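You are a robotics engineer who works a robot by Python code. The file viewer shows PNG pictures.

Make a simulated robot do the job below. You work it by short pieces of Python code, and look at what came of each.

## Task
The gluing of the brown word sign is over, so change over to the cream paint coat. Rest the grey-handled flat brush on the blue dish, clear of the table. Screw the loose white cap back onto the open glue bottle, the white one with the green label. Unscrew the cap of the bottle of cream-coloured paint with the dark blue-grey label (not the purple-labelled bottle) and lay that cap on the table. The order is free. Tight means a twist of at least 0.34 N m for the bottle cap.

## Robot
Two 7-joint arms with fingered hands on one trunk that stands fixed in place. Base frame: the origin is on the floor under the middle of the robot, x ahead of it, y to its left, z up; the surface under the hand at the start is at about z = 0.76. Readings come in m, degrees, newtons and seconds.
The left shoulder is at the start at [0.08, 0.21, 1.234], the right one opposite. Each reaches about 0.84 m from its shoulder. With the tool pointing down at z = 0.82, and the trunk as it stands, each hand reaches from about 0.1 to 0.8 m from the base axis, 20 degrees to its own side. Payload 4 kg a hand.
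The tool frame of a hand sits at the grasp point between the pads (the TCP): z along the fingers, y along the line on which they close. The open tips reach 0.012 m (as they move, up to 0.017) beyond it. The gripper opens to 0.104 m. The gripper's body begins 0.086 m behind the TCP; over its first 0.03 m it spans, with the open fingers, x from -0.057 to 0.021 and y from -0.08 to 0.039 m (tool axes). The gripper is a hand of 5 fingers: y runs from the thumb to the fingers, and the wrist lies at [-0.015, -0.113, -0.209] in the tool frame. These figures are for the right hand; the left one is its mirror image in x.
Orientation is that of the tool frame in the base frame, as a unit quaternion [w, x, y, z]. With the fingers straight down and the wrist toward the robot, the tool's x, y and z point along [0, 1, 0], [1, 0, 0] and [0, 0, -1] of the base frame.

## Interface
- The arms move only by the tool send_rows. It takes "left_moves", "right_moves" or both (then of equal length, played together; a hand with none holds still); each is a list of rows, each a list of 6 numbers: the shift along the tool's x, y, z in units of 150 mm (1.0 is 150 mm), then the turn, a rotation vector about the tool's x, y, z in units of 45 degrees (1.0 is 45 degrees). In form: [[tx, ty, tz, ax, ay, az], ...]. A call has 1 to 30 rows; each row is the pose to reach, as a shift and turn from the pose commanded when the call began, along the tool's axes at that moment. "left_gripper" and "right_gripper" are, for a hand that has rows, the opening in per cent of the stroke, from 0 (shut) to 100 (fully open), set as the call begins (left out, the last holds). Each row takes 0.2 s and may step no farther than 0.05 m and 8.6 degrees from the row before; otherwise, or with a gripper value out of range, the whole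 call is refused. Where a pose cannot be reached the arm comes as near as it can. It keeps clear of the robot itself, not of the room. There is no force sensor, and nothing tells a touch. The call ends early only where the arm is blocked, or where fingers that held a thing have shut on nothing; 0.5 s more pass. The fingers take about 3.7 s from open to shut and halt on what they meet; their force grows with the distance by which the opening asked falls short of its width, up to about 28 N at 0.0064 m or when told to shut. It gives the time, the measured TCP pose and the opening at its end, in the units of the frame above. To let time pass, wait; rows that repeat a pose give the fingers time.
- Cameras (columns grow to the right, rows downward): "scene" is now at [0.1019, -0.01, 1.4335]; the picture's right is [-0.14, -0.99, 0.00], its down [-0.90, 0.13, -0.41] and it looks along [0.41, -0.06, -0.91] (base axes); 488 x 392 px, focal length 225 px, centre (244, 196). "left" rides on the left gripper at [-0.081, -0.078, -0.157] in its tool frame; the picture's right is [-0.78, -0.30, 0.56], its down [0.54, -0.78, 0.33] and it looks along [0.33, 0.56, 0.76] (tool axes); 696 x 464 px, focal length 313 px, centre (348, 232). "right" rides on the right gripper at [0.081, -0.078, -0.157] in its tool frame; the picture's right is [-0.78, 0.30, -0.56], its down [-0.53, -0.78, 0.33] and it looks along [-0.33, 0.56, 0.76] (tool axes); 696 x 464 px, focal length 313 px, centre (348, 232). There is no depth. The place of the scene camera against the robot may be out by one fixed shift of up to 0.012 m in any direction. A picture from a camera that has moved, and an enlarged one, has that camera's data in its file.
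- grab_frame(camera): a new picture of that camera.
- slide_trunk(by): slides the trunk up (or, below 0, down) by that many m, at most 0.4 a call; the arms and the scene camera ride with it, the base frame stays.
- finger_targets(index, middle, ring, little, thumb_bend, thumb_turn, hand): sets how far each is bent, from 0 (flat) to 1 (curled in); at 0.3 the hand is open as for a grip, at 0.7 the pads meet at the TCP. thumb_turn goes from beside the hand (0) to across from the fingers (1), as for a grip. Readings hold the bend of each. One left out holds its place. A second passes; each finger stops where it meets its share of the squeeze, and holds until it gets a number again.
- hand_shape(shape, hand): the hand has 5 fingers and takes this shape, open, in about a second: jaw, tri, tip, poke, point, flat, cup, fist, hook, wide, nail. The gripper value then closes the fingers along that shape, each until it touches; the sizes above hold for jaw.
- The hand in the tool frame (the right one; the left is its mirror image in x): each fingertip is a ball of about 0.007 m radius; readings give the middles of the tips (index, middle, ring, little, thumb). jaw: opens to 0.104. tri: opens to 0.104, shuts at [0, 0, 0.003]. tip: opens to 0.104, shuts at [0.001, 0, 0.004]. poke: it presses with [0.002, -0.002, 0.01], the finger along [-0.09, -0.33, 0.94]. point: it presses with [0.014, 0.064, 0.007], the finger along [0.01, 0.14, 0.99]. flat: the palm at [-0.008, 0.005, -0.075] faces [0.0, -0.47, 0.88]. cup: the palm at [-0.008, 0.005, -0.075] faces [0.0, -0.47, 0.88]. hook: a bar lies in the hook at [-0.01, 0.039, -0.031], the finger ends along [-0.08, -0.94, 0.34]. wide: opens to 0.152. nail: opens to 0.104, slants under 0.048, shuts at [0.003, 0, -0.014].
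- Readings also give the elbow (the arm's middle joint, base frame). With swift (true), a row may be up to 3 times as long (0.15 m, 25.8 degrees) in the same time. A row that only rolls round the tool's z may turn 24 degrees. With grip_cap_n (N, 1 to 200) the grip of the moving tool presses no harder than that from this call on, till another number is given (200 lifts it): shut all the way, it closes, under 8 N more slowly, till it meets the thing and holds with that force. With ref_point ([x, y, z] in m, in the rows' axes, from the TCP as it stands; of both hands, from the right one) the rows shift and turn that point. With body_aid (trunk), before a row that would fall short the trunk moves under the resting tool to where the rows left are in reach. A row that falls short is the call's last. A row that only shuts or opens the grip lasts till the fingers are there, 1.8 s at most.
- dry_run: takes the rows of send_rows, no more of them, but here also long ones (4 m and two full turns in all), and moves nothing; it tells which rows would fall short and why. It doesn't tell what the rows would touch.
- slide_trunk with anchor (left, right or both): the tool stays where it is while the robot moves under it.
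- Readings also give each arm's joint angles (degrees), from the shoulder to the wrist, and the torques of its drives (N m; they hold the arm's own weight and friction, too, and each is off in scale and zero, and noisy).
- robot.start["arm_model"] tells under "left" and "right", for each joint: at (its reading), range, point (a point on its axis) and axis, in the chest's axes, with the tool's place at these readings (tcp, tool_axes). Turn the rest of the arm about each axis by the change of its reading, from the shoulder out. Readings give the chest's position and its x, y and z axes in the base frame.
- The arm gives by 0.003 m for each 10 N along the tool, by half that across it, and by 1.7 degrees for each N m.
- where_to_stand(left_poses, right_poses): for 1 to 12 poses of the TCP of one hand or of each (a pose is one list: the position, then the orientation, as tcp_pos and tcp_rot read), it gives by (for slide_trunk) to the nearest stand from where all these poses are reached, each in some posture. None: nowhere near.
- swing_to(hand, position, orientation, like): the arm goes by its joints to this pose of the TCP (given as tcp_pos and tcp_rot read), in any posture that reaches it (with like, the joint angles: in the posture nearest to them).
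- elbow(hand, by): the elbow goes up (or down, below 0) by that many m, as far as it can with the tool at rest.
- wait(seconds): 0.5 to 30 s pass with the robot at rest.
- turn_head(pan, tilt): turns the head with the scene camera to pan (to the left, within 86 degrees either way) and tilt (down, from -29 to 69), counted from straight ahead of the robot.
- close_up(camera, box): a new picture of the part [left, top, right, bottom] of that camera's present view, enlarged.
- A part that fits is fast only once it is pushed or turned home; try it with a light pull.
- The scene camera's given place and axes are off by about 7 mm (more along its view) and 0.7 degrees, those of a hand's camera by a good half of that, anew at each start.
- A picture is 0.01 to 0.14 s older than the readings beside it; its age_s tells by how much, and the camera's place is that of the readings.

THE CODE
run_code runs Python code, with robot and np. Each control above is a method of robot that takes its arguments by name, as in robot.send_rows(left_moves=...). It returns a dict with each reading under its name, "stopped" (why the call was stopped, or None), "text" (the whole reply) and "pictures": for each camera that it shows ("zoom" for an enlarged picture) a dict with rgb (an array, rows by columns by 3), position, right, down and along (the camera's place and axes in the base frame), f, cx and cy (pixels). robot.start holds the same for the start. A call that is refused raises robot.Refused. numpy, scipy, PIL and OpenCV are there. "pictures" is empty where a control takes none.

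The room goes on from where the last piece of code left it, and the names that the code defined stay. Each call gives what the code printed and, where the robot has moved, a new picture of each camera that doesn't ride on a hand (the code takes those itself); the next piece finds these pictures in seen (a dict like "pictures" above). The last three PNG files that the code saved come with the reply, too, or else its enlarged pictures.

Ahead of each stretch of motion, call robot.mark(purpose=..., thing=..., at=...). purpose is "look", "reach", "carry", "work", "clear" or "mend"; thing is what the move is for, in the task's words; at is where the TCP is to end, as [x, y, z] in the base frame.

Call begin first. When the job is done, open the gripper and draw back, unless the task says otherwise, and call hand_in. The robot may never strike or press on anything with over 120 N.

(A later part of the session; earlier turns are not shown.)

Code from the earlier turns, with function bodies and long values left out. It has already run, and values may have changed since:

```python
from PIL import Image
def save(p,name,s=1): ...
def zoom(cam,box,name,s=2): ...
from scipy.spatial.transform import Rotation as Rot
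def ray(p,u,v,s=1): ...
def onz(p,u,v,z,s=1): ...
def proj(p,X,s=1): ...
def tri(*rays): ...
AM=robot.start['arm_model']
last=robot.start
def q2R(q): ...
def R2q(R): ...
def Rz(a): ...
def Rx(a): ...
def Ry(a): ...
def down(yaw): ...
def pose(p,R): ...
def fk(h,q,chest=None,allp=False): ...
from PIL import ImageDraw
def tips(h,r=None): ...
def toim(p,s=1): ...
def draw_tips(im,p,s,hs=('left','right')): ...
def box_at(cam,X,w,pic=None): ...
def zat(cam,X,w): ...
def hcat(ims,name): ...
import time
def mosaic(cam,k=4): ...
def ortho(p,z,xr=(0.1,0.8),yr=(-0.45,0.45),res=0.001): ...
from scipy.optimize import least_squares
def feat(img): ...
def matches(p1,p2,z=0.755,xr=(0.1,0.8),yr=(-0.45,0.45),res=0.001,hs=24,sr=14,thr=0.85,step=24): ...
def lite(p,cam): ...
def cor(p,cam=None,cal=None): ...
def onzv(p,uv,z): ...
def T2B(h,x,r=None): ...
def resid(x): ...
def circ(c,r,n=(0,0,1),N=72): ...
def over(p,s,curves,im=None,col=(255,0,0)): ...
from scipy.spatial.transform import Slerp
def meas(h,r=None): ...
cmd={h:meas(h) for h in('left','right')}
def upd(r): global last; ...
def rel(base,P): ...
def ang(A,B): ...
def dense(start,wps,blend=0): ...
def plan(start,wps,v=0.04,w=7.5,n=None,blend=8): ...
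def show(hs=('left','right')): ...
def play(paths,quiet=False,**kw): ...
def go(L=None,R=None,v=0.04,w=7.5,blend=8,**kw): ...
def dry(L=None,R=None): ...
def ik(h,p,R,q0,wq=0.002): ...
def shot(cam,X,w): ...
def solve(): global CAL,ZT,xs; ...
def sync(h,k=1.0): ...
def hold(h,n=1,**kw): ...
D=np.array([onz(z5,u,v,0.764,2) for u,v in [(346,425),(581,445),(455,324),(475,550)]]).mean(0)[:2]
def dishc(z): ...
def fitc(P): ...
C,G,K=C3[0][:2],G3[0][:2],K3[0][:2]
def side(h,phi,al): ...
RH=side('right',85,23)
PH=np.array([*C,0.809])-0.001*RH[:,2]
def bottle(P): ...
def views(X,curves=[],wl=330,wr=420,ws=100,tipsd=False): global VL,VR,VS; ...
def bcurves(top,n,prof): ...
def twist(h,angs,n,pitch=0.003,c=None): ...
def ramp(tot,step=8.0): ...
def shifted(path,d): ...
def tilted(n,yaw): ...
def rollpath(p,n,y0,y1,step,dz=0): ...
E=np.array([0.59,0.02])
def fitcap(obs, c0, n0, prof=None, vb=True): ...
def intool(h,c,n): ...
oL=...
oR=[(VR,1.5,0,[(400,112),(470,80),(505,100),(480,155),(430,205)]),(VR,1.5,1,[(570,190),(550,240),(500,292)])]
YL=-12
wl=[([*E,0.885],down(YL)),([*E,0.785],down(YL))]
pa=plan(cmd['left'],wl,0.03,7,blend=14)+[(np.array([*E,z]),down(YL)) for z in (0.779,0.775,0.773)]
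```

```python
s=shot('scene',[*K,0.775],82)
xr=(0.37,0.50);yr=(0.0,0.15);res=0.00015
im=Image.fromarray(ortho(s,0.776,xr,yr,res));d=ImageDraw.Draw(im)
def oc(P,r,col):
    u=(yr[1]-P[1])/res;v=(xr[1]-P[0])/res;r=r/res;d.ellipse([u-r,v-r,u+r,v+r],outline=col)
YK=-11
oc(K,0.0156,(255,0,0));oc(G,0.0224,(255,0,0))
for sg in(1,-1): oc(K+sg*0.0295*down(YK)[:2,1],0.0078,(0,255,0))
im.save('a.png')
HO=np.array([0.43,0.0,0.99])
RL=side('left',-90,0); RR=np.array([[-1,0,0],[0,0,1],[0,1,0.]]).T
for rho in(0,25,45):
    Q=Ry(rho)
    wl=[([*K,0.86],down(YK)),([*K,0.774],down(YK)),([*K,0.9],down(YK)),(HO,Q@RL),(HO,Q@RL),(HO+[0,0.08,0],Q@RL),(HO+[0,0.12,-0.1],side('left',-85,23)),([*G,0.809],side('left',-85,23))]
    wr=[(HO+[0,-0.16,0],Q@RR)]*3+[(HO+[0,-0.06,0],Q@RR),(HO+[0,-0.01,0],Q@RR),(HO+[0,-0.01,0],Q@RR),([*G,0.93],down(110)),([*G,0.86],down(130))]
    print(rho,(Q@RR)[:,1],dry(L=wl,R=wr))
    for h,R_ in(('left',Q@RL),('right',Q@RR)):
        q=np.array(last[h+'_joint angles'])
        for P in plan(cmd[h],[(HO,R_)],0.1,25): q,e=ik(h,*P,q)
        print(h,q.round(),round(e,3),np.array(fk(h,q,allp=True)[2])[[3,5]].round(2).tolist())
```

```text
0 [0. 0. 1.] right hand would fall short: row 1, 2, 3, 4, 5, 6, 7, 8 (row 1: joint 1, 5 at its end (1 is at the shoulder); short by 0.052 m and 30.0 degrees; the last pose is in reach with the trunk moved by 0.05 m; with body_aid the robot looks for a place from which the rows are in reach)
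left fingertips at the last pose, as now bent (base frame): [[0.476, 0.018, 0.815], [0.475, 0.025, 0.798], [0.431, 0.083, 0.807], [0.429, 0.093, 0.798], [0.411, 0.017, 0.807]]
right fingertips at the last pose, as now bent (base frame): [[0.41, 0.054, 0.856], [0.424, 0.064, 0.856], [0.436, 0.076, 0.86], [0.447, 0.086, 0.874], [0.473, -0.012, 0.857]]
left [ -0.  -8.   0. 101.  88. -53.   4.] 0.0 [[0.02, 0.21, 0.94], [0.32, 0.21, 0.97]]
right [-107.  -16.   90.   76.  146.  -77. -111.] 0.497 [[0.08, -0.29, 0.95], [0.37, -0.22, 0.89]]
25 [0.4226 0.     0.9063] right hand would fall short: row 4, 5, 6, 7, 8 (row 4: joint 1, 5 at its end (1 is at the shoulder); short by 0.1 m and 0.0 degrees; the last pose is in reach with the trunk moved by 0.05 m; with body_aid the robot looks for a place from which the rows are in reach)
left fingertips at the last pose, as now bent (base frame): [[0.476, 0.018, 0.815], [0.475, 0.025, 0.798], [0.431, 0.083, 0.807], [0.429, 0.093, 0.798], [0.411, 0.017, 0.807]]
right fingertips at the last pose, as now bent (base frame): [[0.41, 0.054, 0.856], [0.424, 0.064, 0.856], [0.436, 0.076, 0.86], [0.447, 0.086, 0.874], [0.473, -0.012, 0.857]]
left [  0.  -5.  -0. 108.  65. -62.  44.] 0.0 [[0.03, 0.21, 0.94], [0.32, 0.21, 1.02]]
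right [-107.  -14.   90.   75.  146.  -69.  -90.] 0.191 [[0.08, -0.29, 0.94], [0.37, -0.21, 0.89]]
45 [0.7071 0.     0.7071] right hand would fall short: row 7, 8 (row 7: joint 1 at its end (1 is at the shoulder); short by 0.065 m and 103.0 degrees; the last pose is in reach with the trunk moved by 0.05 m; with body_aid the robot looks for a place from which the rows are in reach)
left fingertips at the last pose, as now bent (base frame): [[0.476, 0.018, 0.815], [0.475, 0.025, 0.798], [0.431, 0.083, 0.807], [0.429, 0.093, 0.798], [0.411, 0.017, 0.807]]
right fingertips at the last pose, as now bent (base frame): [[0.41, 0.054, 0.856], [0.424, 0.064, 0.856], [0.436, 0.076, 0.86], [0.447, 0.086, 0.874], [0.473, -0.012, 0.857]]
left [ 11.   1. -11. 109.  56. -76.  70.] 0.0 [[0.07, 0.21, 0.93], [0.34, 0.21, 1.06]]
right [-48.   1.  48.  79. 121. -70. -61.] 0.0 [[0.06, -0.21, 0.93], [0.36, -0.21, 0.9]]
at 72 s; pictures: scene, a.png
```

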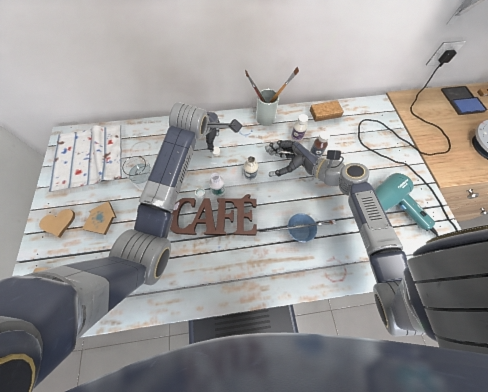

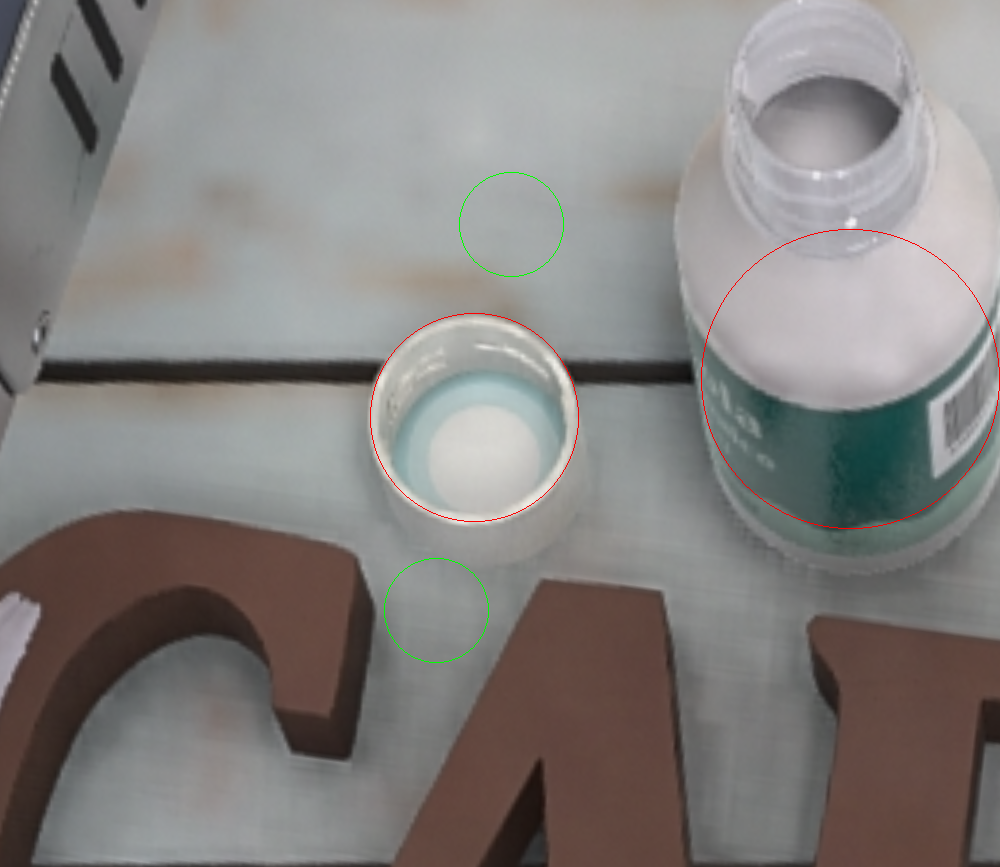

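```python
import itertools
def handover(az,tl,rho,sg):
    RL=side('left',az,-tl)@Rz(rho); RR=RL@Rx(180)@Rz(90*sg); return RL,RR
qR0=np.array([1,18,-29,94,24,-76,-24.]);qL0=np.array([-15,15,-8,90,-4,-65,13.])
res_=[];t=time.time()
for (x,z),az,tl,rho,sg in itertools.product([(0.48,1.02)],(-90,-65),(0,25),(-45,0,45,90),(1,-1)):
    RL,RR=handover(az,tl,rho,sg);HO=np.array([x,0,z]);out=[];cost=0
    for h,R_,q,st in(('left',RL,qL0,([*K,0.85],down(YK))),('right',RR,qR0,([*G,0.9],down(60)))):
        for P in plan(st,[(HO,R_)],0.2,45,blend=0): q,e=ik(h,*P,q)
        rg=np.array(AM[h]['range']);mg=np.minimum(q-rg[:,0],rg[:,1]-q).min()
        out.append((q.round().tolist(),round(e,3),round(mg),np.array(fk(h,q,allp=True)[2])[5].round(2).tolist()))
    if out[0][1]<0.01 and out[1][1]<0.01: print(az,tl,rho,sg,'rot',round(ang(RL,down(YK))),round(ang(RR,RH)),round(ang(RR,down(120))),out)
print(time.time()-t)
```

```text
-90 0 -45 1 rot 103 51 112 [([11.0, 14.0, -13.0, 103.0, 56.0, -77.0, 76.0], np.float64(0.0), 38, [0.39, 0.21, 1.09]), ([6.0, 10.0, -7.0, 75.0, 122.0, -66.0, -57.0], np.float64(0.0), 42, [0.41, -0.21, 0.93])]
-90 0 0 1 rot 91 93 94 [([-3.0, 3.0, 3.0, 97.0, 83.0, -54.0, 12.0], np.float64(0.0), 50, [0.37, 0.21, 1.0]), ([1.0, 27.0, -2.0, 49.0, 127.0, -98.0, -102.0], np.float64(0.0), 17, [0.5, -0.21, 0.91])]
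-90 0 0 -1 rot 91 91 159 [([-3.0, 3.0, 3.0, 97.0, 83.0, -54.0, 12.0], np.float64(0.0), 50, [0.37, 0.21, 1.0]), ([44.0, 55.0, -74.0, 89.0, 97.0, -71.0, 123.0], np.float64(0.0), 44, [0.46, -0.21, 1.13])]
-90 0 45 1 rot 95 137 91 [([-13.0, 10.0, 16.0, 75.0, 117.0, -69.0, -55.0], np.float64(0.0), 46, [0.41, 0.21, 0.93]), ([10.0, 47.0, -34.0, 31.0, 136.0, -115.0, -148.0], np.float64(0.0), 0, [0.57, -0.21, 0.95])]
-90 0 45 -1 rot 95 50 169 [([-13.0, 10.0, 16.0, 75.0, 117.0, -69.0, -55.0], np.float64(0.0), 46, [0.41, 0.21, 0.93]), ([34.0, 17.0, -41.0, 103.0, 60.0, -71.0, 80.0], np.float64(0.0), 44, [0.39, -0.21, 1.09])]
-90 0 90 -1 rot 114 24 139 [([-4.0, 27.0, 9.0, 49.0, 122.0, -100.0, -100.0], np.float64(0.0), 15, [0.5, 0.21, 0.91]), ([22.0, 3.0, -24.0, 97.0, 83.0, -52.0, 13.0], np.float64(0.0), 50, [0.37, -0.21, 1.0])]
-90 25 -45 1 rot 123 47 96 [([9.0, 7.0, -8.0, 91.0, 85.0, -66.0, 60.0], np.float64(0.0), 49, [0.39, 0.22, 0.99]), ([18.0, 13.0, -18.0, 91.0, 91.0, -64.0, -37.0], np.float64(0.0), 51, [0.41, -0.23, 1.03])]
-90 25 0 1 rot 115 92 71 [([-9.0, 2.0, 4.0, 81.0, 122.0, -52.0, -11.0], np.float64(0.0), 42, [0.37, 0.18, 0.92]), ([16.0, 28.0, -20.0, 68.0, 111.0, -87.0, -86.0], np.float64(0.0), 28, [0.5, -0.24, 1.01])]
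-90 25 0 -1 rot 115 88 155 [([-9.0, 2.0, 4.0, 81.0, 122.0, -52.0, -11.0], np.float64(0.0), 42, [0.37, 0.18, 0.92]), ([35.0, 76.0, -81.0, 91.0, 93.0, -76.0, 143.0], np.float64(0.0), 29, [0.46, -0.14, 1.21])]
-90 25 45 1 rot 118 137 67 [([-40.0, 16.0, 44.0, 56.0, 135.0, -82.0, -65.0], np.float64(0.0), 29, [0.41, 0.15, 0.85]), ([18.0, 49.0, -40.0, 50.0, 122.0, -103.0, -129.0], np.float64(0.0), 12, [0.57, -0.22, 1.05])]
-90 25 45 -1 rot 118 43 167 [([-40.0, 16.0, 44.0, 56.0, 135.0, -82.0, -65.0], np.float64(0.0), 29, [0.41, 0.15, 0.85]), ([32.0, 36.0, -53.0, 108.0, 45.0, -83.0, 100.0], np.float64(0.0), 32, [0.39, -0.16, 1.17])]
-90 25 90 1 rot 131 178 86 [([-6.0, 37.0, -12.0, 19.0, 158.0, -115.0, -117.0], np.float64(0.002), 0, [0.49, 0.14, 0.83]), ([18.0, 62.0, -56.0, 50.0, 118.0, -109.0, -166.0], np.float64(0.0), 6, [0.59, -0.18, 1.12])]
-90 25 90 -1 rot 131 5 130 [([-6.0, 37.0, -12.0, 19.0, 158.0, -115.0, -117.0], np.float64(0.002), 0, [0.49, 0.14, 0.83]), ([17.0, 11.0, -22.0, 108.0, 51.0, -63.0, 32.0], np.float64(0.0), 39, [0.37, -0.2, 1.09])]
-65 0 -45 1 rot 115 63 100 [([-11.0, -0.0, -3.0, 117.0, 25.0, -57.0, 104.0], np.float64(0.0), 30, [0.31, 0.15, 1.09]), ([8.0, 29.0, -12.0, 51.0, 122.0, -90.0, -50.0], np.float64(0.0), 25, [0.51, -0.22, 0.93])]
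-65 0 -45 -1 rot 115 132 145 [([-11.0, -0.0, -3.0, 117.0, 25.0, -57.0, 104.0], np.float64(0.0), 30, [0.31, 0.15, 1.09]), ([10.0, 74.0, -80.0, 30.0, 131.0, -115.0, 118.0], np.float64(0.0), 0, [0.63, -0.16, 1.11])]
-65 0 0 -1 rot 95 90 176 [([-9.0, -11.0, -7.0, 108.0, 55.0, -14.0, 35.0], np.float64(0.0), 39, [0.29, 0.14, 1.0]), ([30.0, 66.0, -74.0, 64.0, 115.0, -87.0, 96.0], np.float64(0.0), 28, [0.55, -0.2, 1.13])]
-65 0 45 -1 rot 90 53 152 [([22.0, -6.0, -30.0, 90.0, 136.0, -42.0, -82.0], np.float64(0.0), 28, [0.33, 0.16, 0.93]), ([38.0, 42.0, -58.0, 80.0, 94.0, -75.0, 62.0], np.float64(0.0), 40, [0.49, -0.23, 1.09])]
-65 0 90 -1 rot 102 38 123 [([-16.0, 9.0, 16.0, 72.0, 129.0, -76.0, -113.0], np.float64(0.0), 35, [0.41, 0.2, 0.91]), ([27.0, 24.0, -34.0, 75.0, 102.0, -73.0, 6.0], np.float64(0.0), 42, [0.47, -0.24, 1.0])]
-65 25 -45 1 rot 132 63 80 [([-4.0, -9.0, -7.0, 105.0, 72.0, -30.0, 68.0], np.float64(0.0), 42, [0.31, 0.16, 0.99]), ([19.0, 34.0, -27.0, 66.0, 107.0, -84.0, -44.0], np.float64(0.0), 31, [0.51, -0.24, 1.03])]
-65 25 -45 -1 rot 132 124 138 [([-4.0, -9.0, -7.0, 105.0, 72.0, -30.0, 68.0], np.float64(0.0), 42, [0.31, 0.16, 0.99]), ([11.0, 85.0, -91.0, 45.0, 126.0, -107.0, 133.0], np.float64(0.0), 8, [0.61, -0.11, 1.19])]
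-65 25 0 1 rot 119 105 65 [([63.0, -24.0, -58.0, 90.0, 118.0, -42.0, -32.0], np.float64(0.0), 42, [0.3, 0.12, 0.92]), ([8.0, 51.0, -28.0, 33.0, 121.0, -109.0, -95.0], np.float64(0.0), 6, [0.59, -0.21, 1.01])]
-65 25 0 -1 rot 119 82 176 [([63.0, -24.0, -58.0, 90.0, 118.0, -42.0, -32.0], np.float64(0.0), 42, [0.3, 0.12, 0.92]), ([27.0, 78.0, -79.0, 74.0, 102.0, -87.0, 111.0], np.float64(0.0), 28, [0.53, -0.13, 1.21])]
-65 25 45 -1 rot 115 42 146 [([98.0, -26.0, -80.0, 65.0, 129.0, -78.0, -83.0], np.float64(0.0), 9, [0.35, 0.11, 0.85]), ([37.0, 55.0, -66.0, 91.0, 79.0, -75.0, 75.0], np.float64(0.0), 40, [0.47, -0.18, 1.17])]
-65 25 90 -1 rot 123 30 111 [([-30.0, 22.0, 34.0, 43.0, 141.0, -102.0, -128.0], np.float64(0.0), 13, [0.43, 0.13, 0.83]), ([29.0, 31.0, -38.0, 87.0, 80.0, -74.0, 15.0], np.float64(0.0), 41, [0.46, -0.23, 1.09])]
10.861085414886475
at 72 s; pictures: none, as the robot has not moved
```

```python
RL,RR=handover(-90,25,-40,1);HO=np.array([0.52,0.0,1.0]);ax=RL[:,2]
LH=side('left',-85,23)
wl=[([*K,0.86],down(YK)),([*K,0.774],down(YK)),([*K,0.9],down(YK)),(HO,RL),(HO,RL),(HO-0.07*ax,RL),(np.array([*G,0.809])-0.07*LH[:,2],LH)]+[([*G,0.809],LH)]*4
wr=[([0.49,-0.16,0.93],RH),(HO+0.12*ax,RR),(HO+0.12*ax,RR),(HO+0.06*ax,RR),(HO+0.01*ax,RR),(HO+0.01*ax,RR),([*G,0.93],down(110)),([*G,0.86],down(125)),([*G,0.855],down(70)),([*G,0.855],down(20)),([*G,0.855],down(-20))]
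print(dry(L=wl,R=wr))
print(dry(R=wr))
```

```text
right hand would fall short: row 2, 3, 4, 5, 6, 7, 8, 9, 10, 11 (row 2: joint 1 at its end (1 is at the shoulder); short by 0.049 m and 19.0 degrees; the last pose is in reach with the trunk moved by 0.1 m; with body_aid the robot looks for a place from which the rows are in reach)
left fingertips at the last pose, as now bent (base frame): [[0.476, 0.018, 0.815], [0.475, 0.025, 0.798], [0.431, 0.083, 0.807], [0.429, 0.093, 0.798], [0.411, 0.017, 0.807]]
right fingertips at the last pose, as now bent (base frame): [[0.488, 0.014, 0.851], [0.481, -0.002, 0.851], [0.476, -0.018, 0.855], [0.472, -0.033, 0.869], [0.4, 0.039, 0.852]]
right hand would fall short: row 2, 3, 4, 5, 6, 7, 8, 9, 10, 11 (row 2: joint 1 at its end (1 is at the shoulder); short by 0.051 m and 20.0 degrees; the last pose is in reach with the trunk moved by 0.1 m; with body_aid the robot looks for a place from which the rows are in reach)
right fingertips at the last pose, as now bent (base frame): [[0.488, 0.014, 0.851], [0.481, -0.002, 0.851], [0.476, -0.018, 0.855], [0.472, -0.033, 0.869], [0.4, 0.039, 0.852]]
at 72 s; pictures: scene
```

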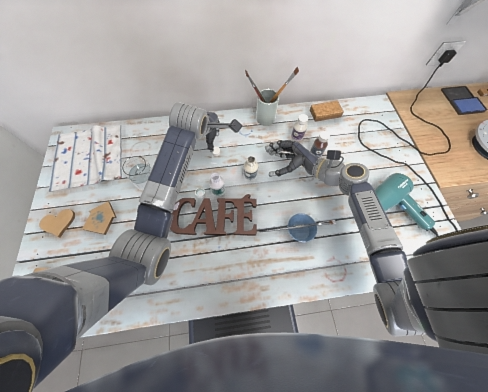

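```python
robot.mark(purpose='reach',thing='loose white cap of the glue bottle',at=[*K,0.774])
upd(robot.hand_shape(shape='tip',hand='left'));print(last['left_fingertips'])
wl=[([0.535,0.075,0.86],down(YK)),([*K,0.85],down(YK)),([*K,0.80],down(YK))]
wr=[([0.475,-0.16,0.96],RH)]
print(dry(L=wl,R=wr*3))
go(L=wl,R=wr,v=0.025,left_gripper=41)
print(last['left_fingertips'])
views([*K,0.785],[circ([*K,0.775],0.0156),circ([*K,0.76],0.0156),circ([*G,0.8516],0.0128)],wl=300,wr=200,ws=120,tipsd=True)
```

```text
[[-0.0015, 0.0556, 0.0036], [0.0086, -0.004, -0.0445], [0.0248, -0.007, -0.056], [0.0364, -0.0083, -0.0619], [-0.0004, -0.0576, 0.0014]]
every row is in reach
left fingertips at the last pose, as now bent (base frame): [[0.492, 0.067, 0.796], [0.435, 0.089, 0.844], [0.435, 0.105, 0.855], [0.437, 0.117, 0.861], [0.381, 0.09, 0.797]]
right fingertips at the last pose, as now bent (base frame): [[0.52, -0.157, 0.964], [0.519, -0.163, 0.949], [0.519, -0.174, 0.935], [0.518, -0.192, 0.926], [0.43, -0.152, 0.959]]
left t 75.5 pos [0.4366 0.0779 0.7972] err mm [-0.7624 -0.9971 -2.8   ] rot err [0.   0.   0.04] w 0.0425 bend [0.53, 0.93, 0.95, 0.96, 0.54, 1.0]
   q [-12.4, -1.4, -8.5, 101.5, -6.9, -63.6, 10.9] tau [0.23, 6.13, -0.78, 8.72, -0.16, 0.77, 0.08] elbow [0.0544, 0.2174, 0.9332] chest 1.2345
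right t 75.5 pos [ 0.4741 -0.1603  0.9609] err mm [-0.9 -0.3  0.9] rot err [-0.16 -0.01  0.03] w 0.0735 bend [0.41, 0.41, 0.41, 0.41, 0.43, 0.99]
   q [-85.2, -31.3, 88.5, 99.0, 91.0, -50.6, 11.3] tau [1.0, -5.11, 3.53, 6.26, 0.94, 0.59, -0.11] elbow [0.0481, -0.3625, 0.9793] chest 1.2345
[[0.0008, 0.0275, 0.0045], [0.0088, -0.0039, -0.0462], [0.0248, -0.007, -0.056], [0.0364, -0.0083, -0.0619], [-0.0002, -0.0287, 0.003]]
at 76 s; pictures: scene, a.png, b.png, c.png
```

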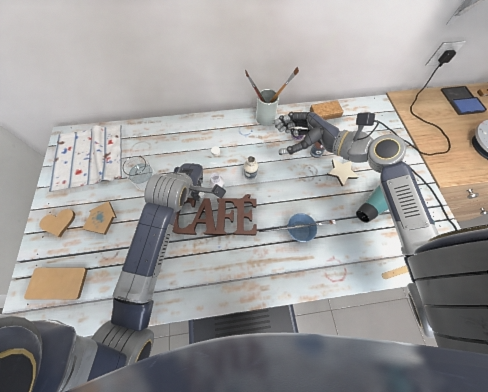

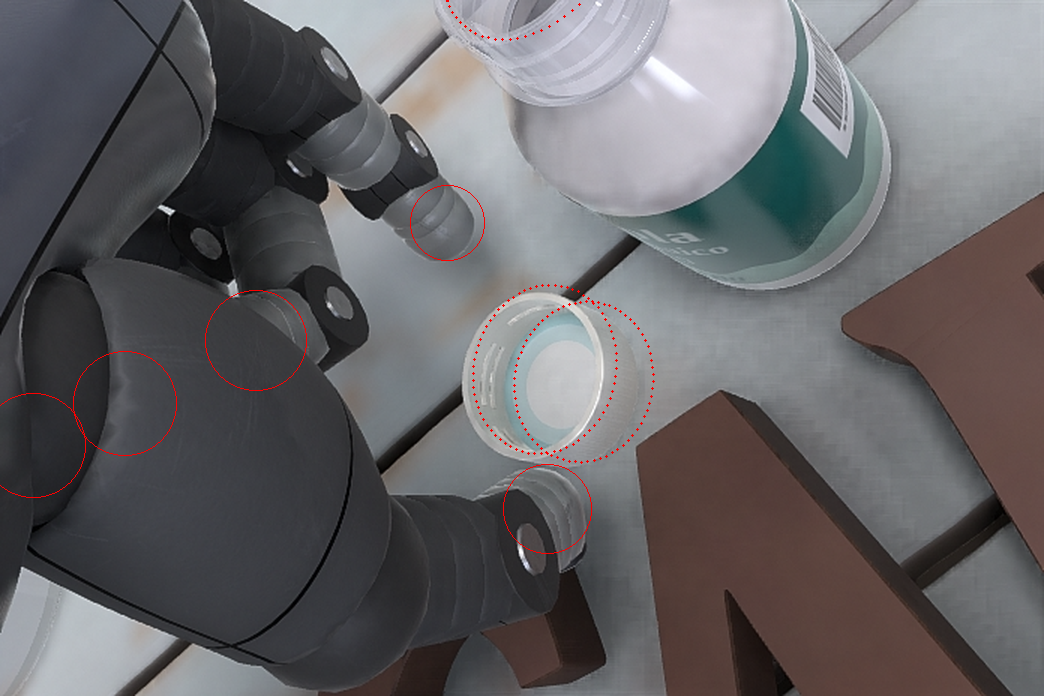

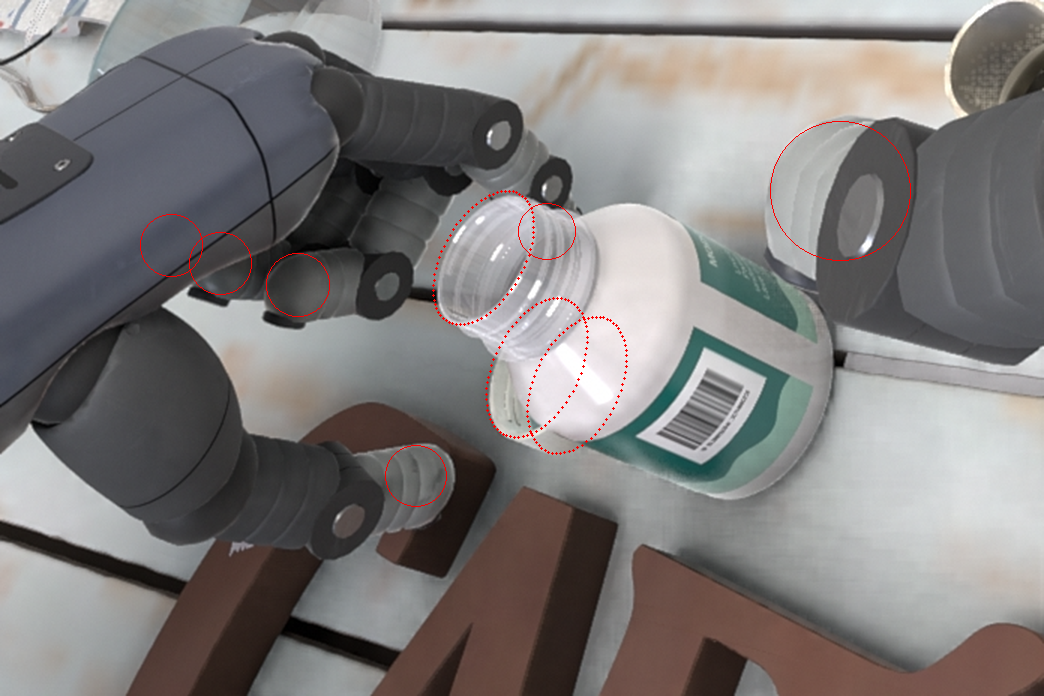

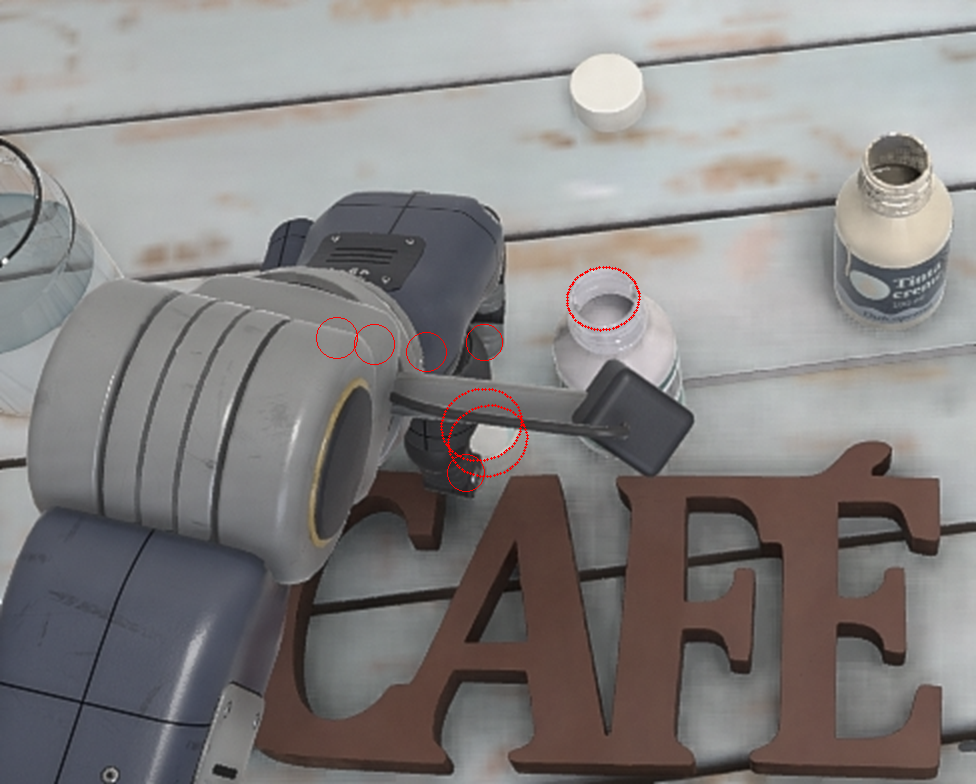

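```python
print(onz(VL,533,377,0.775,1.5))
cmd['left']=(cmd['left'][0]+[-0.0004,-0.0018,-0.0022],cmd['left'][1])
play({'left':[(np.array([*K,z]),down(YK)) for z in (0.793,0.785,0.778,0.774)]})
a0=shot('left',[*K,0.772],200)
hold('left',2,left_gripper=0,grip_cap_n=10)
print(last['left_fingertips'])
views([*K,0.772],[],wl=200,wr=200,ws=120)
hcat([toim(a0),toim(VL)],'c.png')
```

```text
[0.4371 0.0814 0.775 ]
left t 76.8 pos [0.4377 0.0809 0.7736] err mm [ 0.3376  2.0029 -0.4   ] rot err [0.   0.   0.04] w 0.0425 bend [0.53, 0.93, 0.95, 0.96, 0.54, 1.0]
   q [-12.0, -2.4, -8.1, 97.8, -6.8, -58.9, 10.8] tau [0.15, 6.06, -0.67, 8.92, -0.19, 0.82, 0.07] elbow [0.0484, 0.2194, 0.9354] chest 1.2345
left t 78.5 pos [0.4377 0.0808 0.7738] err mm [ 0.3376  1.9029 -0.2   ] rot err [0.   0.   0.04] w 0.0278 bend [0.6, 0.98, 0.99, 1.0, 0.59, 1.0]
   q [-12.1, -2.4, -8.1, 97.8, -6.8, -58.9, 10.8] tau [0.17, 6.49, -0.66, 8.55, -0.15, 0.81, 0.07] elbow [0.0484, 0.2194, 0.9354] chest 1.2345
[[0.001, 0.0201, 0.0041], [0.0079, -0.0043, -0.055], [0.0245, -0.0071, -0.0612], [0.0361, -0.0069, -0.0673], [-0.0004, -0.0216, 0.0032]]
at 78 s; pictures: scene, a.png, b.png, c.png
```

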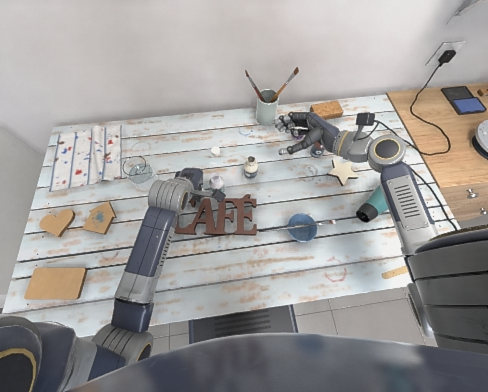

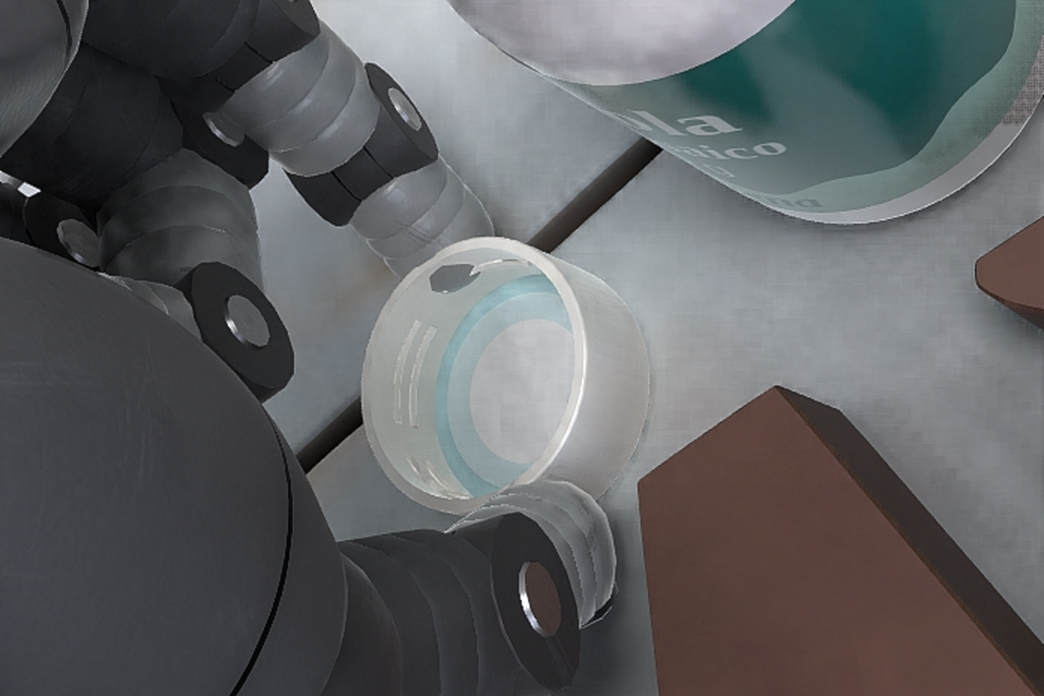

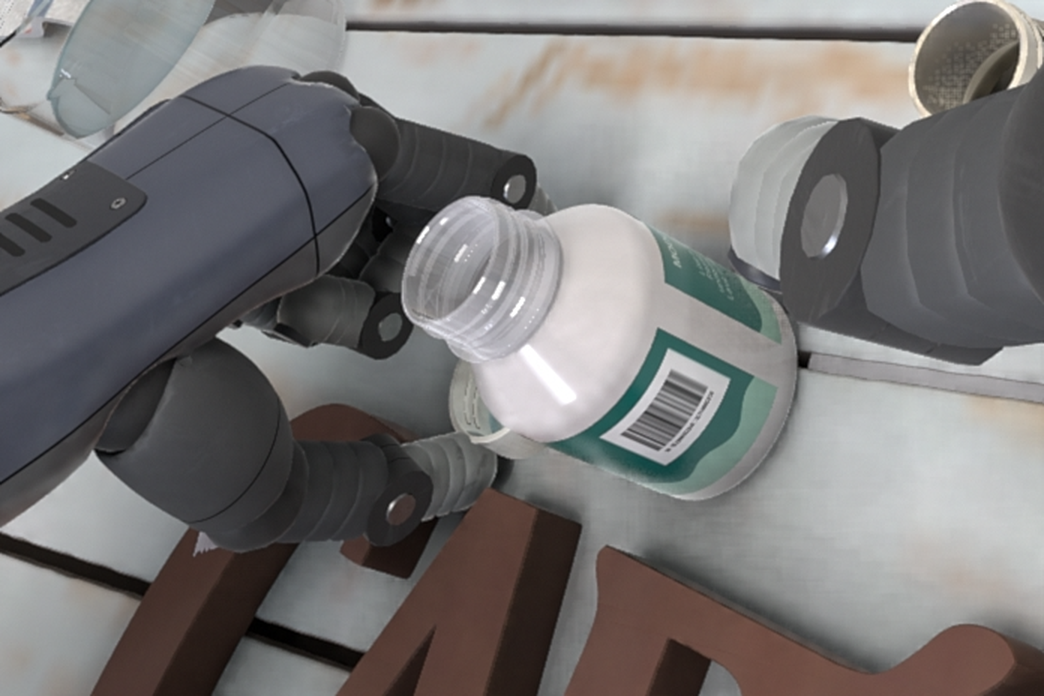

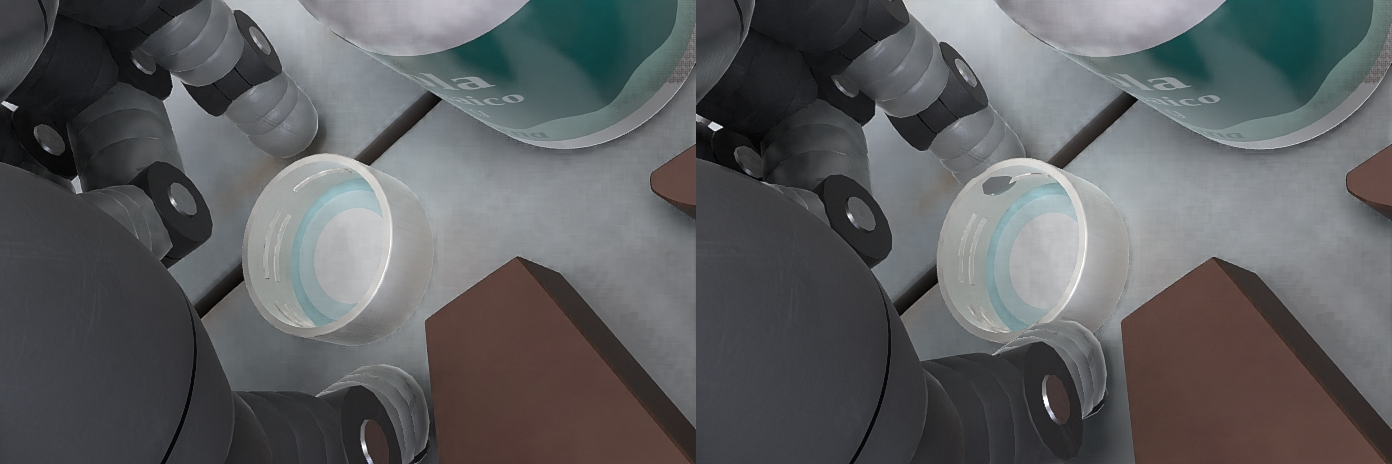

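```python
REFL=VL
PR_UP=[(0,0.0154),(0.0146,0.0153)]
c,n=fitcap([(VL,1.5,0,[(362,385),(380,310),(420,262),(480,236),(540,252),(575,295),(588,345),(575,420),(372,445),(420,502)]),(VL,1.5,1,[(650,375),(635,315),(635,450)])],np.array([*K,0.775]),[0,0,1],PR_UP);print(intool('left',c,n))
OBS={'glue':(G,0.023,0.853),'cream':(C,0.023,0.853),'jar':(np.array([0.508,0.255]),0.045,0.87),'brown':(np.array([0.5465,-0.338]),0.023,0.853),'purple':(np.array([0.627,-0.286]),0.023,0.853),'cup':(np.array([0.725,-0.19]),0.09,0.97),'dish':(D,0.045,0.805),'dryer':(np.array([0.36,-0.5]),0.12,0.84),'table':(np.array([0.4,0]),2,0.76)}
def spheres(h,p,R):
    S=[([0,0.03,0.003],.012),([0,-0.03,0.003],.012),([0,0.05,-0.03],.02),([0,-0.05,-0.04],.018),([-0.04,0.02,-0.035],.022),([-0.035,0.02,-0.08],.025),([0,0.02,-0.08],.025),([-0.015,-0.03,-0.11],.042),([-0.015,-0.07,-0.153],.042),([-0.015,-0.113,-0.209],.06),([0.086,-0.086,-0.168],.025)]
    return [(np.array(p)+R@(np.array(x)*([-1,1,1] if h=='left' else 1)),r) for x,r in S]
def clear(h,path):
    out={}
    for k,(c,r,zt) in OBS.items():
        out[k]=round(min(np.hypot(max(np.linalg.norm(X[:2]-c)-r,0),max(X[2]-zt,0))-rr for P in path for X,rr in spheres(h,*P)),3)
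    return {k:float(v) for k,v in out.items()}
wl=[([*K,0.88],down(YK)),([0.46,0.06,0.95],Slerp([0,1],Rot.from_matrix([down(YK),RL]))(0.3).as_matrix()),(HO,RL)]
paL=plan(cmd['left'],wl,0.025,7.5);print(len(paL),clear('left',paL[6:]),dry(L=paL))
PRE=HO+0.11*ax
qlike,e=ik('right',PRE,RR,np.array([10,18,-18,91,91,-64,-37.]));print(qlike,e)
q0=np.array(last['right_joint angles']);sw=[fk('right',q0+(qlike-q0)*t) for t in np.linspace(0,1,11)]
print(np.array([s[0] for s in sw]),clear('right',sw))
```

```text
rms mm 0.08 c [0.4373 0.0812 0.7768] n [-0.0076 -0.0023  1.    ]
(array([ 0.0003, -0.0005, -0.003 ]), array([-0.0037, -0.007 , -1.    ]))
22 {'glue': 0.051, 'cream': 0.102, 'jar': 0.048, 'brown': 0.319, 'purple': 0.283, 'cup': 0.153, 'dish': 0.281, 'dryer': 0.406, 'table': 0.136} every row is in reach
left fingertips at the last pose, as now bent (base frame): [[0.536, -0.007, 0.991], [0.512, 0.051, 0.975], [0.499, 0.052, 0.962], [0.492, 0.053, 0.952], [0.504, 0.006, 1.015]]
[ 29.3908  26.4935 -17.2784  78.1711  99.7844 -78.402  -41.309 ] 1.928604121688198e-05
[[ 0.4713 -0.1605  0.964 ]
 [ 0.4452 -0.1425  0.928 ]
 [ 0.4287 -0.1144  0.9121]
 [ 0.4239 -0.0836  0.9143]
 [ 0.43   -0.0564  0.9306]
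 [ 0.4439 -0.0375  0.9559]
 [ 0.4617 -0.029   0.985 ]
 [ 0.4801 -0.0315  1.0125]
 [ 0.4968 -0.0442  1.0339]
 [ 0.5105 -0.0669  1.0458]
 [ 0.52   -0.0997  1.0465]] {'glue': 0.082, 'cream': 0.022, 'jar': 0.249, 'brown': 0.109, 'purple': 0.14, 'cup': 0.093, 'dish': 0.073, 'dryer': 0.077, 'table': 0.098}
at 78 s; pictures: scene
```

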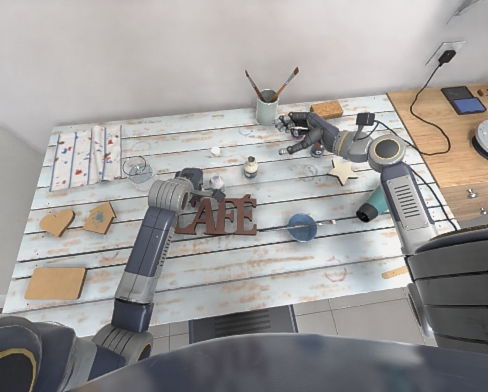

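```python
for st in([0.47,-0.17,1.04],[0.46,-0.2,1.06]):
  for Rs in (RH,Slerp([0,1],Rot.from_matrix([RH,RR]))(0.5).as_matrix()):
    q=q0.copy()
    for P in plan(cmd['right'],[(st,Rs)],0.02,5): q,e=ik('right',*P,q,wq=0.0005)
    for ql in (qlike,ik('right',PRE,RR,np.array([-10,20,15,78,110,-70,-37.]),wq=0.0001)[0]):
        sw=[fk('right',q+(ql-q)*t) for t in np.linspace(0,1,11)];P=np.array([s[0] for s in sw])
        print(q.round(),ql.round(),P.min(0),P.max(0),clear('right',sw))
    print(dry(R=[(st,Rs)])[:100])
```

```text
[-91. -38.  99. 107.  90. -54.  26.] [ 29.  26. -17.  78. 100. -78. -41.] [ 0.4131 -0.17    0.9351] [ 0.52   -0.0382  1.0473] {'glue': 0.094, 'cream': 0.042, 'jar': 0.265, 'brown': 0.127, 'purple': 0.167, 'cup': 0.093, 'dish': 0.087, 'dryer': 0.084, 'table': 0.118}
[-91. -38.  99. 107.  90. -54.  26.] [ 18.  26.  -1.  78.  94. -83. -41.] [ 0.4155 -0.17    0.9328] [ 0.52   -0.0493  1.0465] {'glue': 0.102, 'cream': 0.04, 'jar': 0.269, 'brown': 0.123, 'purple': 0.164, 'cup': 0.093, 'dish': 0.092, 'dryer': 0.08, 'table': 0.116}
every row is in reach
right fingertips at the last pose, as now bent (base frame): [[0.515, -0.167, 
[-95. -38. 101.  96. 114. -57. -17.] [ 29.  26. -17.  78. 100. -78. -41.] [ 0.4116 -0.17    0.9369] [ 0.52   -0.0379  1.0492] {'glue': 0.101, 'cream': 0.045, 'jar': 0.27, 'brown': 0.119, 'purple': 0.161, 'cup': 0.093, 'dish': 0.061, 'dryer': 0.052, 'table': 0.099}
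[-95. -38. 101.  96. 114. -57. -17.] [ 18.  26.  -1.  78.  94. -83. -41.] [ 0.4134 -0.17    0.9357] [ 0.52   -0.0474  1.0465] {'glue': 0.106, 'cream': 0.047, 'jar': 0.273, 'brown': 0.115, 'purple': 0.159, 'cup': 0.093, 'dish': 0.066, 'dryer': 0.052, 'table': 0.101}
every row is in reach
right fingertips at the last pose, as now bent (base frame): [[0.509, -0.157, 
[-89. -42. 103. 107.  95. -59.  25.] [ 29.  26. -17.  78. 100. -78. -41.] [ 0.4052 -0.2     0.9421] [ 0.52   -0.0497  1.06  ] {'glue': 0.11, 'cream': 0.053, 'jar': 0.28, 'brown': 0.124, 'purple': 0.171, 'cup': 0.093, 'dish': 0.086, 'dryer': 0.072, 'table': 0.124}
[-89. -42. 103. 107.  95. -59.  25.] [ 18.  26.  -1.  78.  94. -83. -41.] [ 0.4076 -0.2     0.937 ] [ 0.52   -0.0609  1.06  ] {'glue': 0.115, 'cream': 0.049, 'jar': 0.285, 'brown': 0.121, 'purple': 0.168, 'cup': 0.093, 'dish': 0.094, 'dryer': 0.071, 'table': 0.119}
every row is in reach
right fingertips at the last pose, as now bent (base frame): [[0.505, -0.197, 
[-92. -40. 104.  96. 117. -62. -15.] [ 29.  26. -17.  78. 100. -78. -41.] [ 0.404  -0.2     0.9423] [ 0.52   -0.0481  1.06  ] {'glue': 0.113, 'cream': 0.058, 'jar': 0.282, 'brown': 0.117, 'purple': 0.167, 'cup': 0.093, 'dish': 0.061, 'dryer': 0.046, 'table': 0.097}
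[-92. -40. 104.  96. 117. -62. -15.] [ 18.  26.  -1.  78.  94. -83. -41.] [ 0.4058 -0.2     0.9388] [ 0.52   -0.0577  1.06  ] {'glue': 0.116, 'cream': 0.053, 'jar': 0.286, 'brown': 0.114, 'purple': 0.167, 'cup': 0.093, 'dish': 0.069, 'dryer': 0.043, 'table': 0.099}
every row is in reach
right fingertips at the last pose, as now bent (base frame): [[0.499, -0.187,
at 78 s; pictures: scene
```

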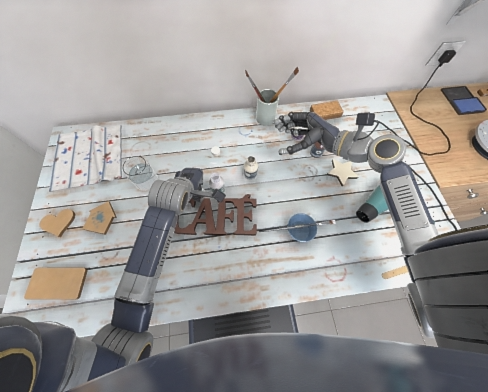

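```python
def brief(t): return ' | '.join(l[:170] for l in t.split('\n') if 'fingertips' not in l)
for HO_,az,tl,rho in [((0.36,0.0,1.0),-90,25,-40),((0.36,0.05,1.0),-90,25,-40),((0.40,0.06,1.0),-90,25,-40),((0.43,0.08,1.0),-90,25,-40),((0.40,0.06,1.0),-100,25,-40),((0.43,0.08,1.0),-105,25,-45),((0.40,0.10,1.0),-100,25,-45),((0.40,0.06,1.0),-90,15,-45)]:
    HO_=np.array(HO_);RL_,RR_=handover(az,tl,rho,1);a_=RL_[:,2]
    wl=[([*K,0.88],down(YK)),(HO_,RL_),(HO_,RL_),(HO_-0.06*a_,RL_),(np.array([*G,0.809])-0.07*LH[:,2],LH)]+[([*G,0.809],LH)]*4
    wr=[(HO_+0.14*a_,RR_),(HO_+0.06*a_,RR_),(HO_+0.01*a_,RR_),(HO_+0.01*a_,RR_),([*G,0.93],down(110)),([*G,0.86],down(125)),([*G,0.855],down(70)),([*G,0.855],down(20)),([*G,0.855],down(-20))]
    print(HO_,az,tl,rho,brief(dry(L=wl,R=wr)))
```

```text
[0.36 0.   1.  ] -90 25 -40 every row is in reach
[0.36 0.05 1.  ] -90 25 -40 every row is in reach
[0.4  0.06 1.  ] -90 25 -40 every row is in reach
[0.43 0.08 1.  ] -90 25 -40 right hand would fall short: row 2, 3, 4, 5, 6, 7, 8, 9 (row 2: joint 1 at its end (1 is at the shoulder); short by 0.028 m and 0.0 degrees; another posture of the arm re
[0.4  0.06 1.  ] -100 25 -40 every row is in reach
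[0.43 0.08 1.  ] -105 25 -45 every row is in reach
[0.4 0.1 1. ] -100 25 -45 every row is in reach
[0.4  0.06 1.  ] -90 15 -45 every row is in reach
at 78 s; pictures: scene
```

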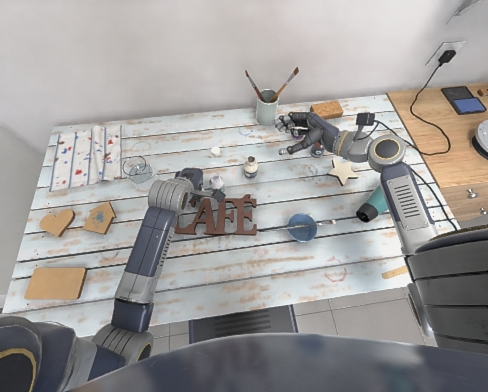

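```python
HO=np.array([0.40,0.06,1.0]);RL,RR=handover(-100,25,-40,1);ax=RL[:,2]
wl=[([*K,0.88],down(YK)),([0.42,0.08,0.95],Slerp([0,1],Rot.from_matrix([down(YK),RL]))(0.3).as_matrix()),(HO,RL)]
wr=[(HO+0.15*ax,RR),(HO+0.055*ax,RR)]
paL=plan(cmd['left'],wl,0.025,7.5);paR=plan(cmd['right'],wr,0.025,7.5,len(paL))
dmin=min(np.linalg.norm(X-Y)-r1-r2 for A,B_ in zip(paL,paR) for X,r1 in spheres('left',*A) for Y,r2 in spheres('right',*B_))
print(clear('left',paL[6:]),clear('right',paR),dmin)
robot.mark(purpose='carry',thing='loose white cap of the glue bottle, to the other hand to turn it over',at=list(HO))
upd(robot.hand_shape(shape='tri',hand='right'))
t=brief(dry(L=paL,R=paR));print(t)
if t.startswith('every') and dmin>0.015:
    play({'left':paL,'right':paR},right_gripper=48)
    print(last['left_fingertips'],last['right_fingertips'])
    views(HO+0.005*ax,[],wl=200,wr=200,ws=84)
```

```text
{'glue': 0.05, 'cream': 0.142, 'jar': 0.091, 'brown': 0.388, 'purple': 0.359, 'cup': 0.253, 'dish': 0.276, 'dryer': 0.44, 'table': 0.134} {'glue': 0.145, 'cream': 0.106, 'jar': 0.259, 'brown': 0.117, 'purple': 0.141, 'cup': 0.097, 'dish': 0.159, 'dryer': 0.132, 'table': 0.159} 0.040815121692395165
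every row is in reach
left t 84.3 pos [0.3999 0.0619 1.0006] err mm [-0.1  1.9  0.6] rot err [-0.21  0.09 -0.1 ] w 0.0256 bend [0.59, 1.0, 1.0, 1.0, 0.6, 1.0]
   q [-1.7, -1.0, 18.7, 93.4, 89.7, -89.6, 48.5] tau [0.63, 6.65, -0.58, 7.02, 1.21, 0.09, -0.02] elbow [0.0527, 0.2062, 0.9357] chest 1.2353
right t 84.3 pos [0.3916 0.0135 1.0222] err mm [ 0.2558  2.5896 -1.044 ] rot err [ 0.19 -0.31  0.1 ] w 0.049 bend [0.51, 0.51, 0.95, 0.96, 0.51, 1.0]
   q [-58.8, -18.3, 45.0, 113.0, 99.2, -39.7, -45.5] tau [0.27, 1.03, 1.6, 7.6, 0.75, 0.3, 0.01] elbow [0.0124, -0.2948, 0.9557] chest 1.2353
[[-0.0004, 0.0198, 0.0037], [0.0079, -0.0028, -0.0576], [0.0257, -0.0036, -0.0664], [0.0372, -0.0054, -0.0696], [-0.0004, -0.0216, 0.0032]] [[0.0088, 0.0318, 0.0036], [-0.0096, 0.0324, 0.0035], [-0.0249, -0.0064, -0.0546], [-0.0361, -0.0083, -0.0624], [-0.0001, -0.0329, 0.0031]]
at 84 s; pictures: scene, a.png, b.png, c.png
```

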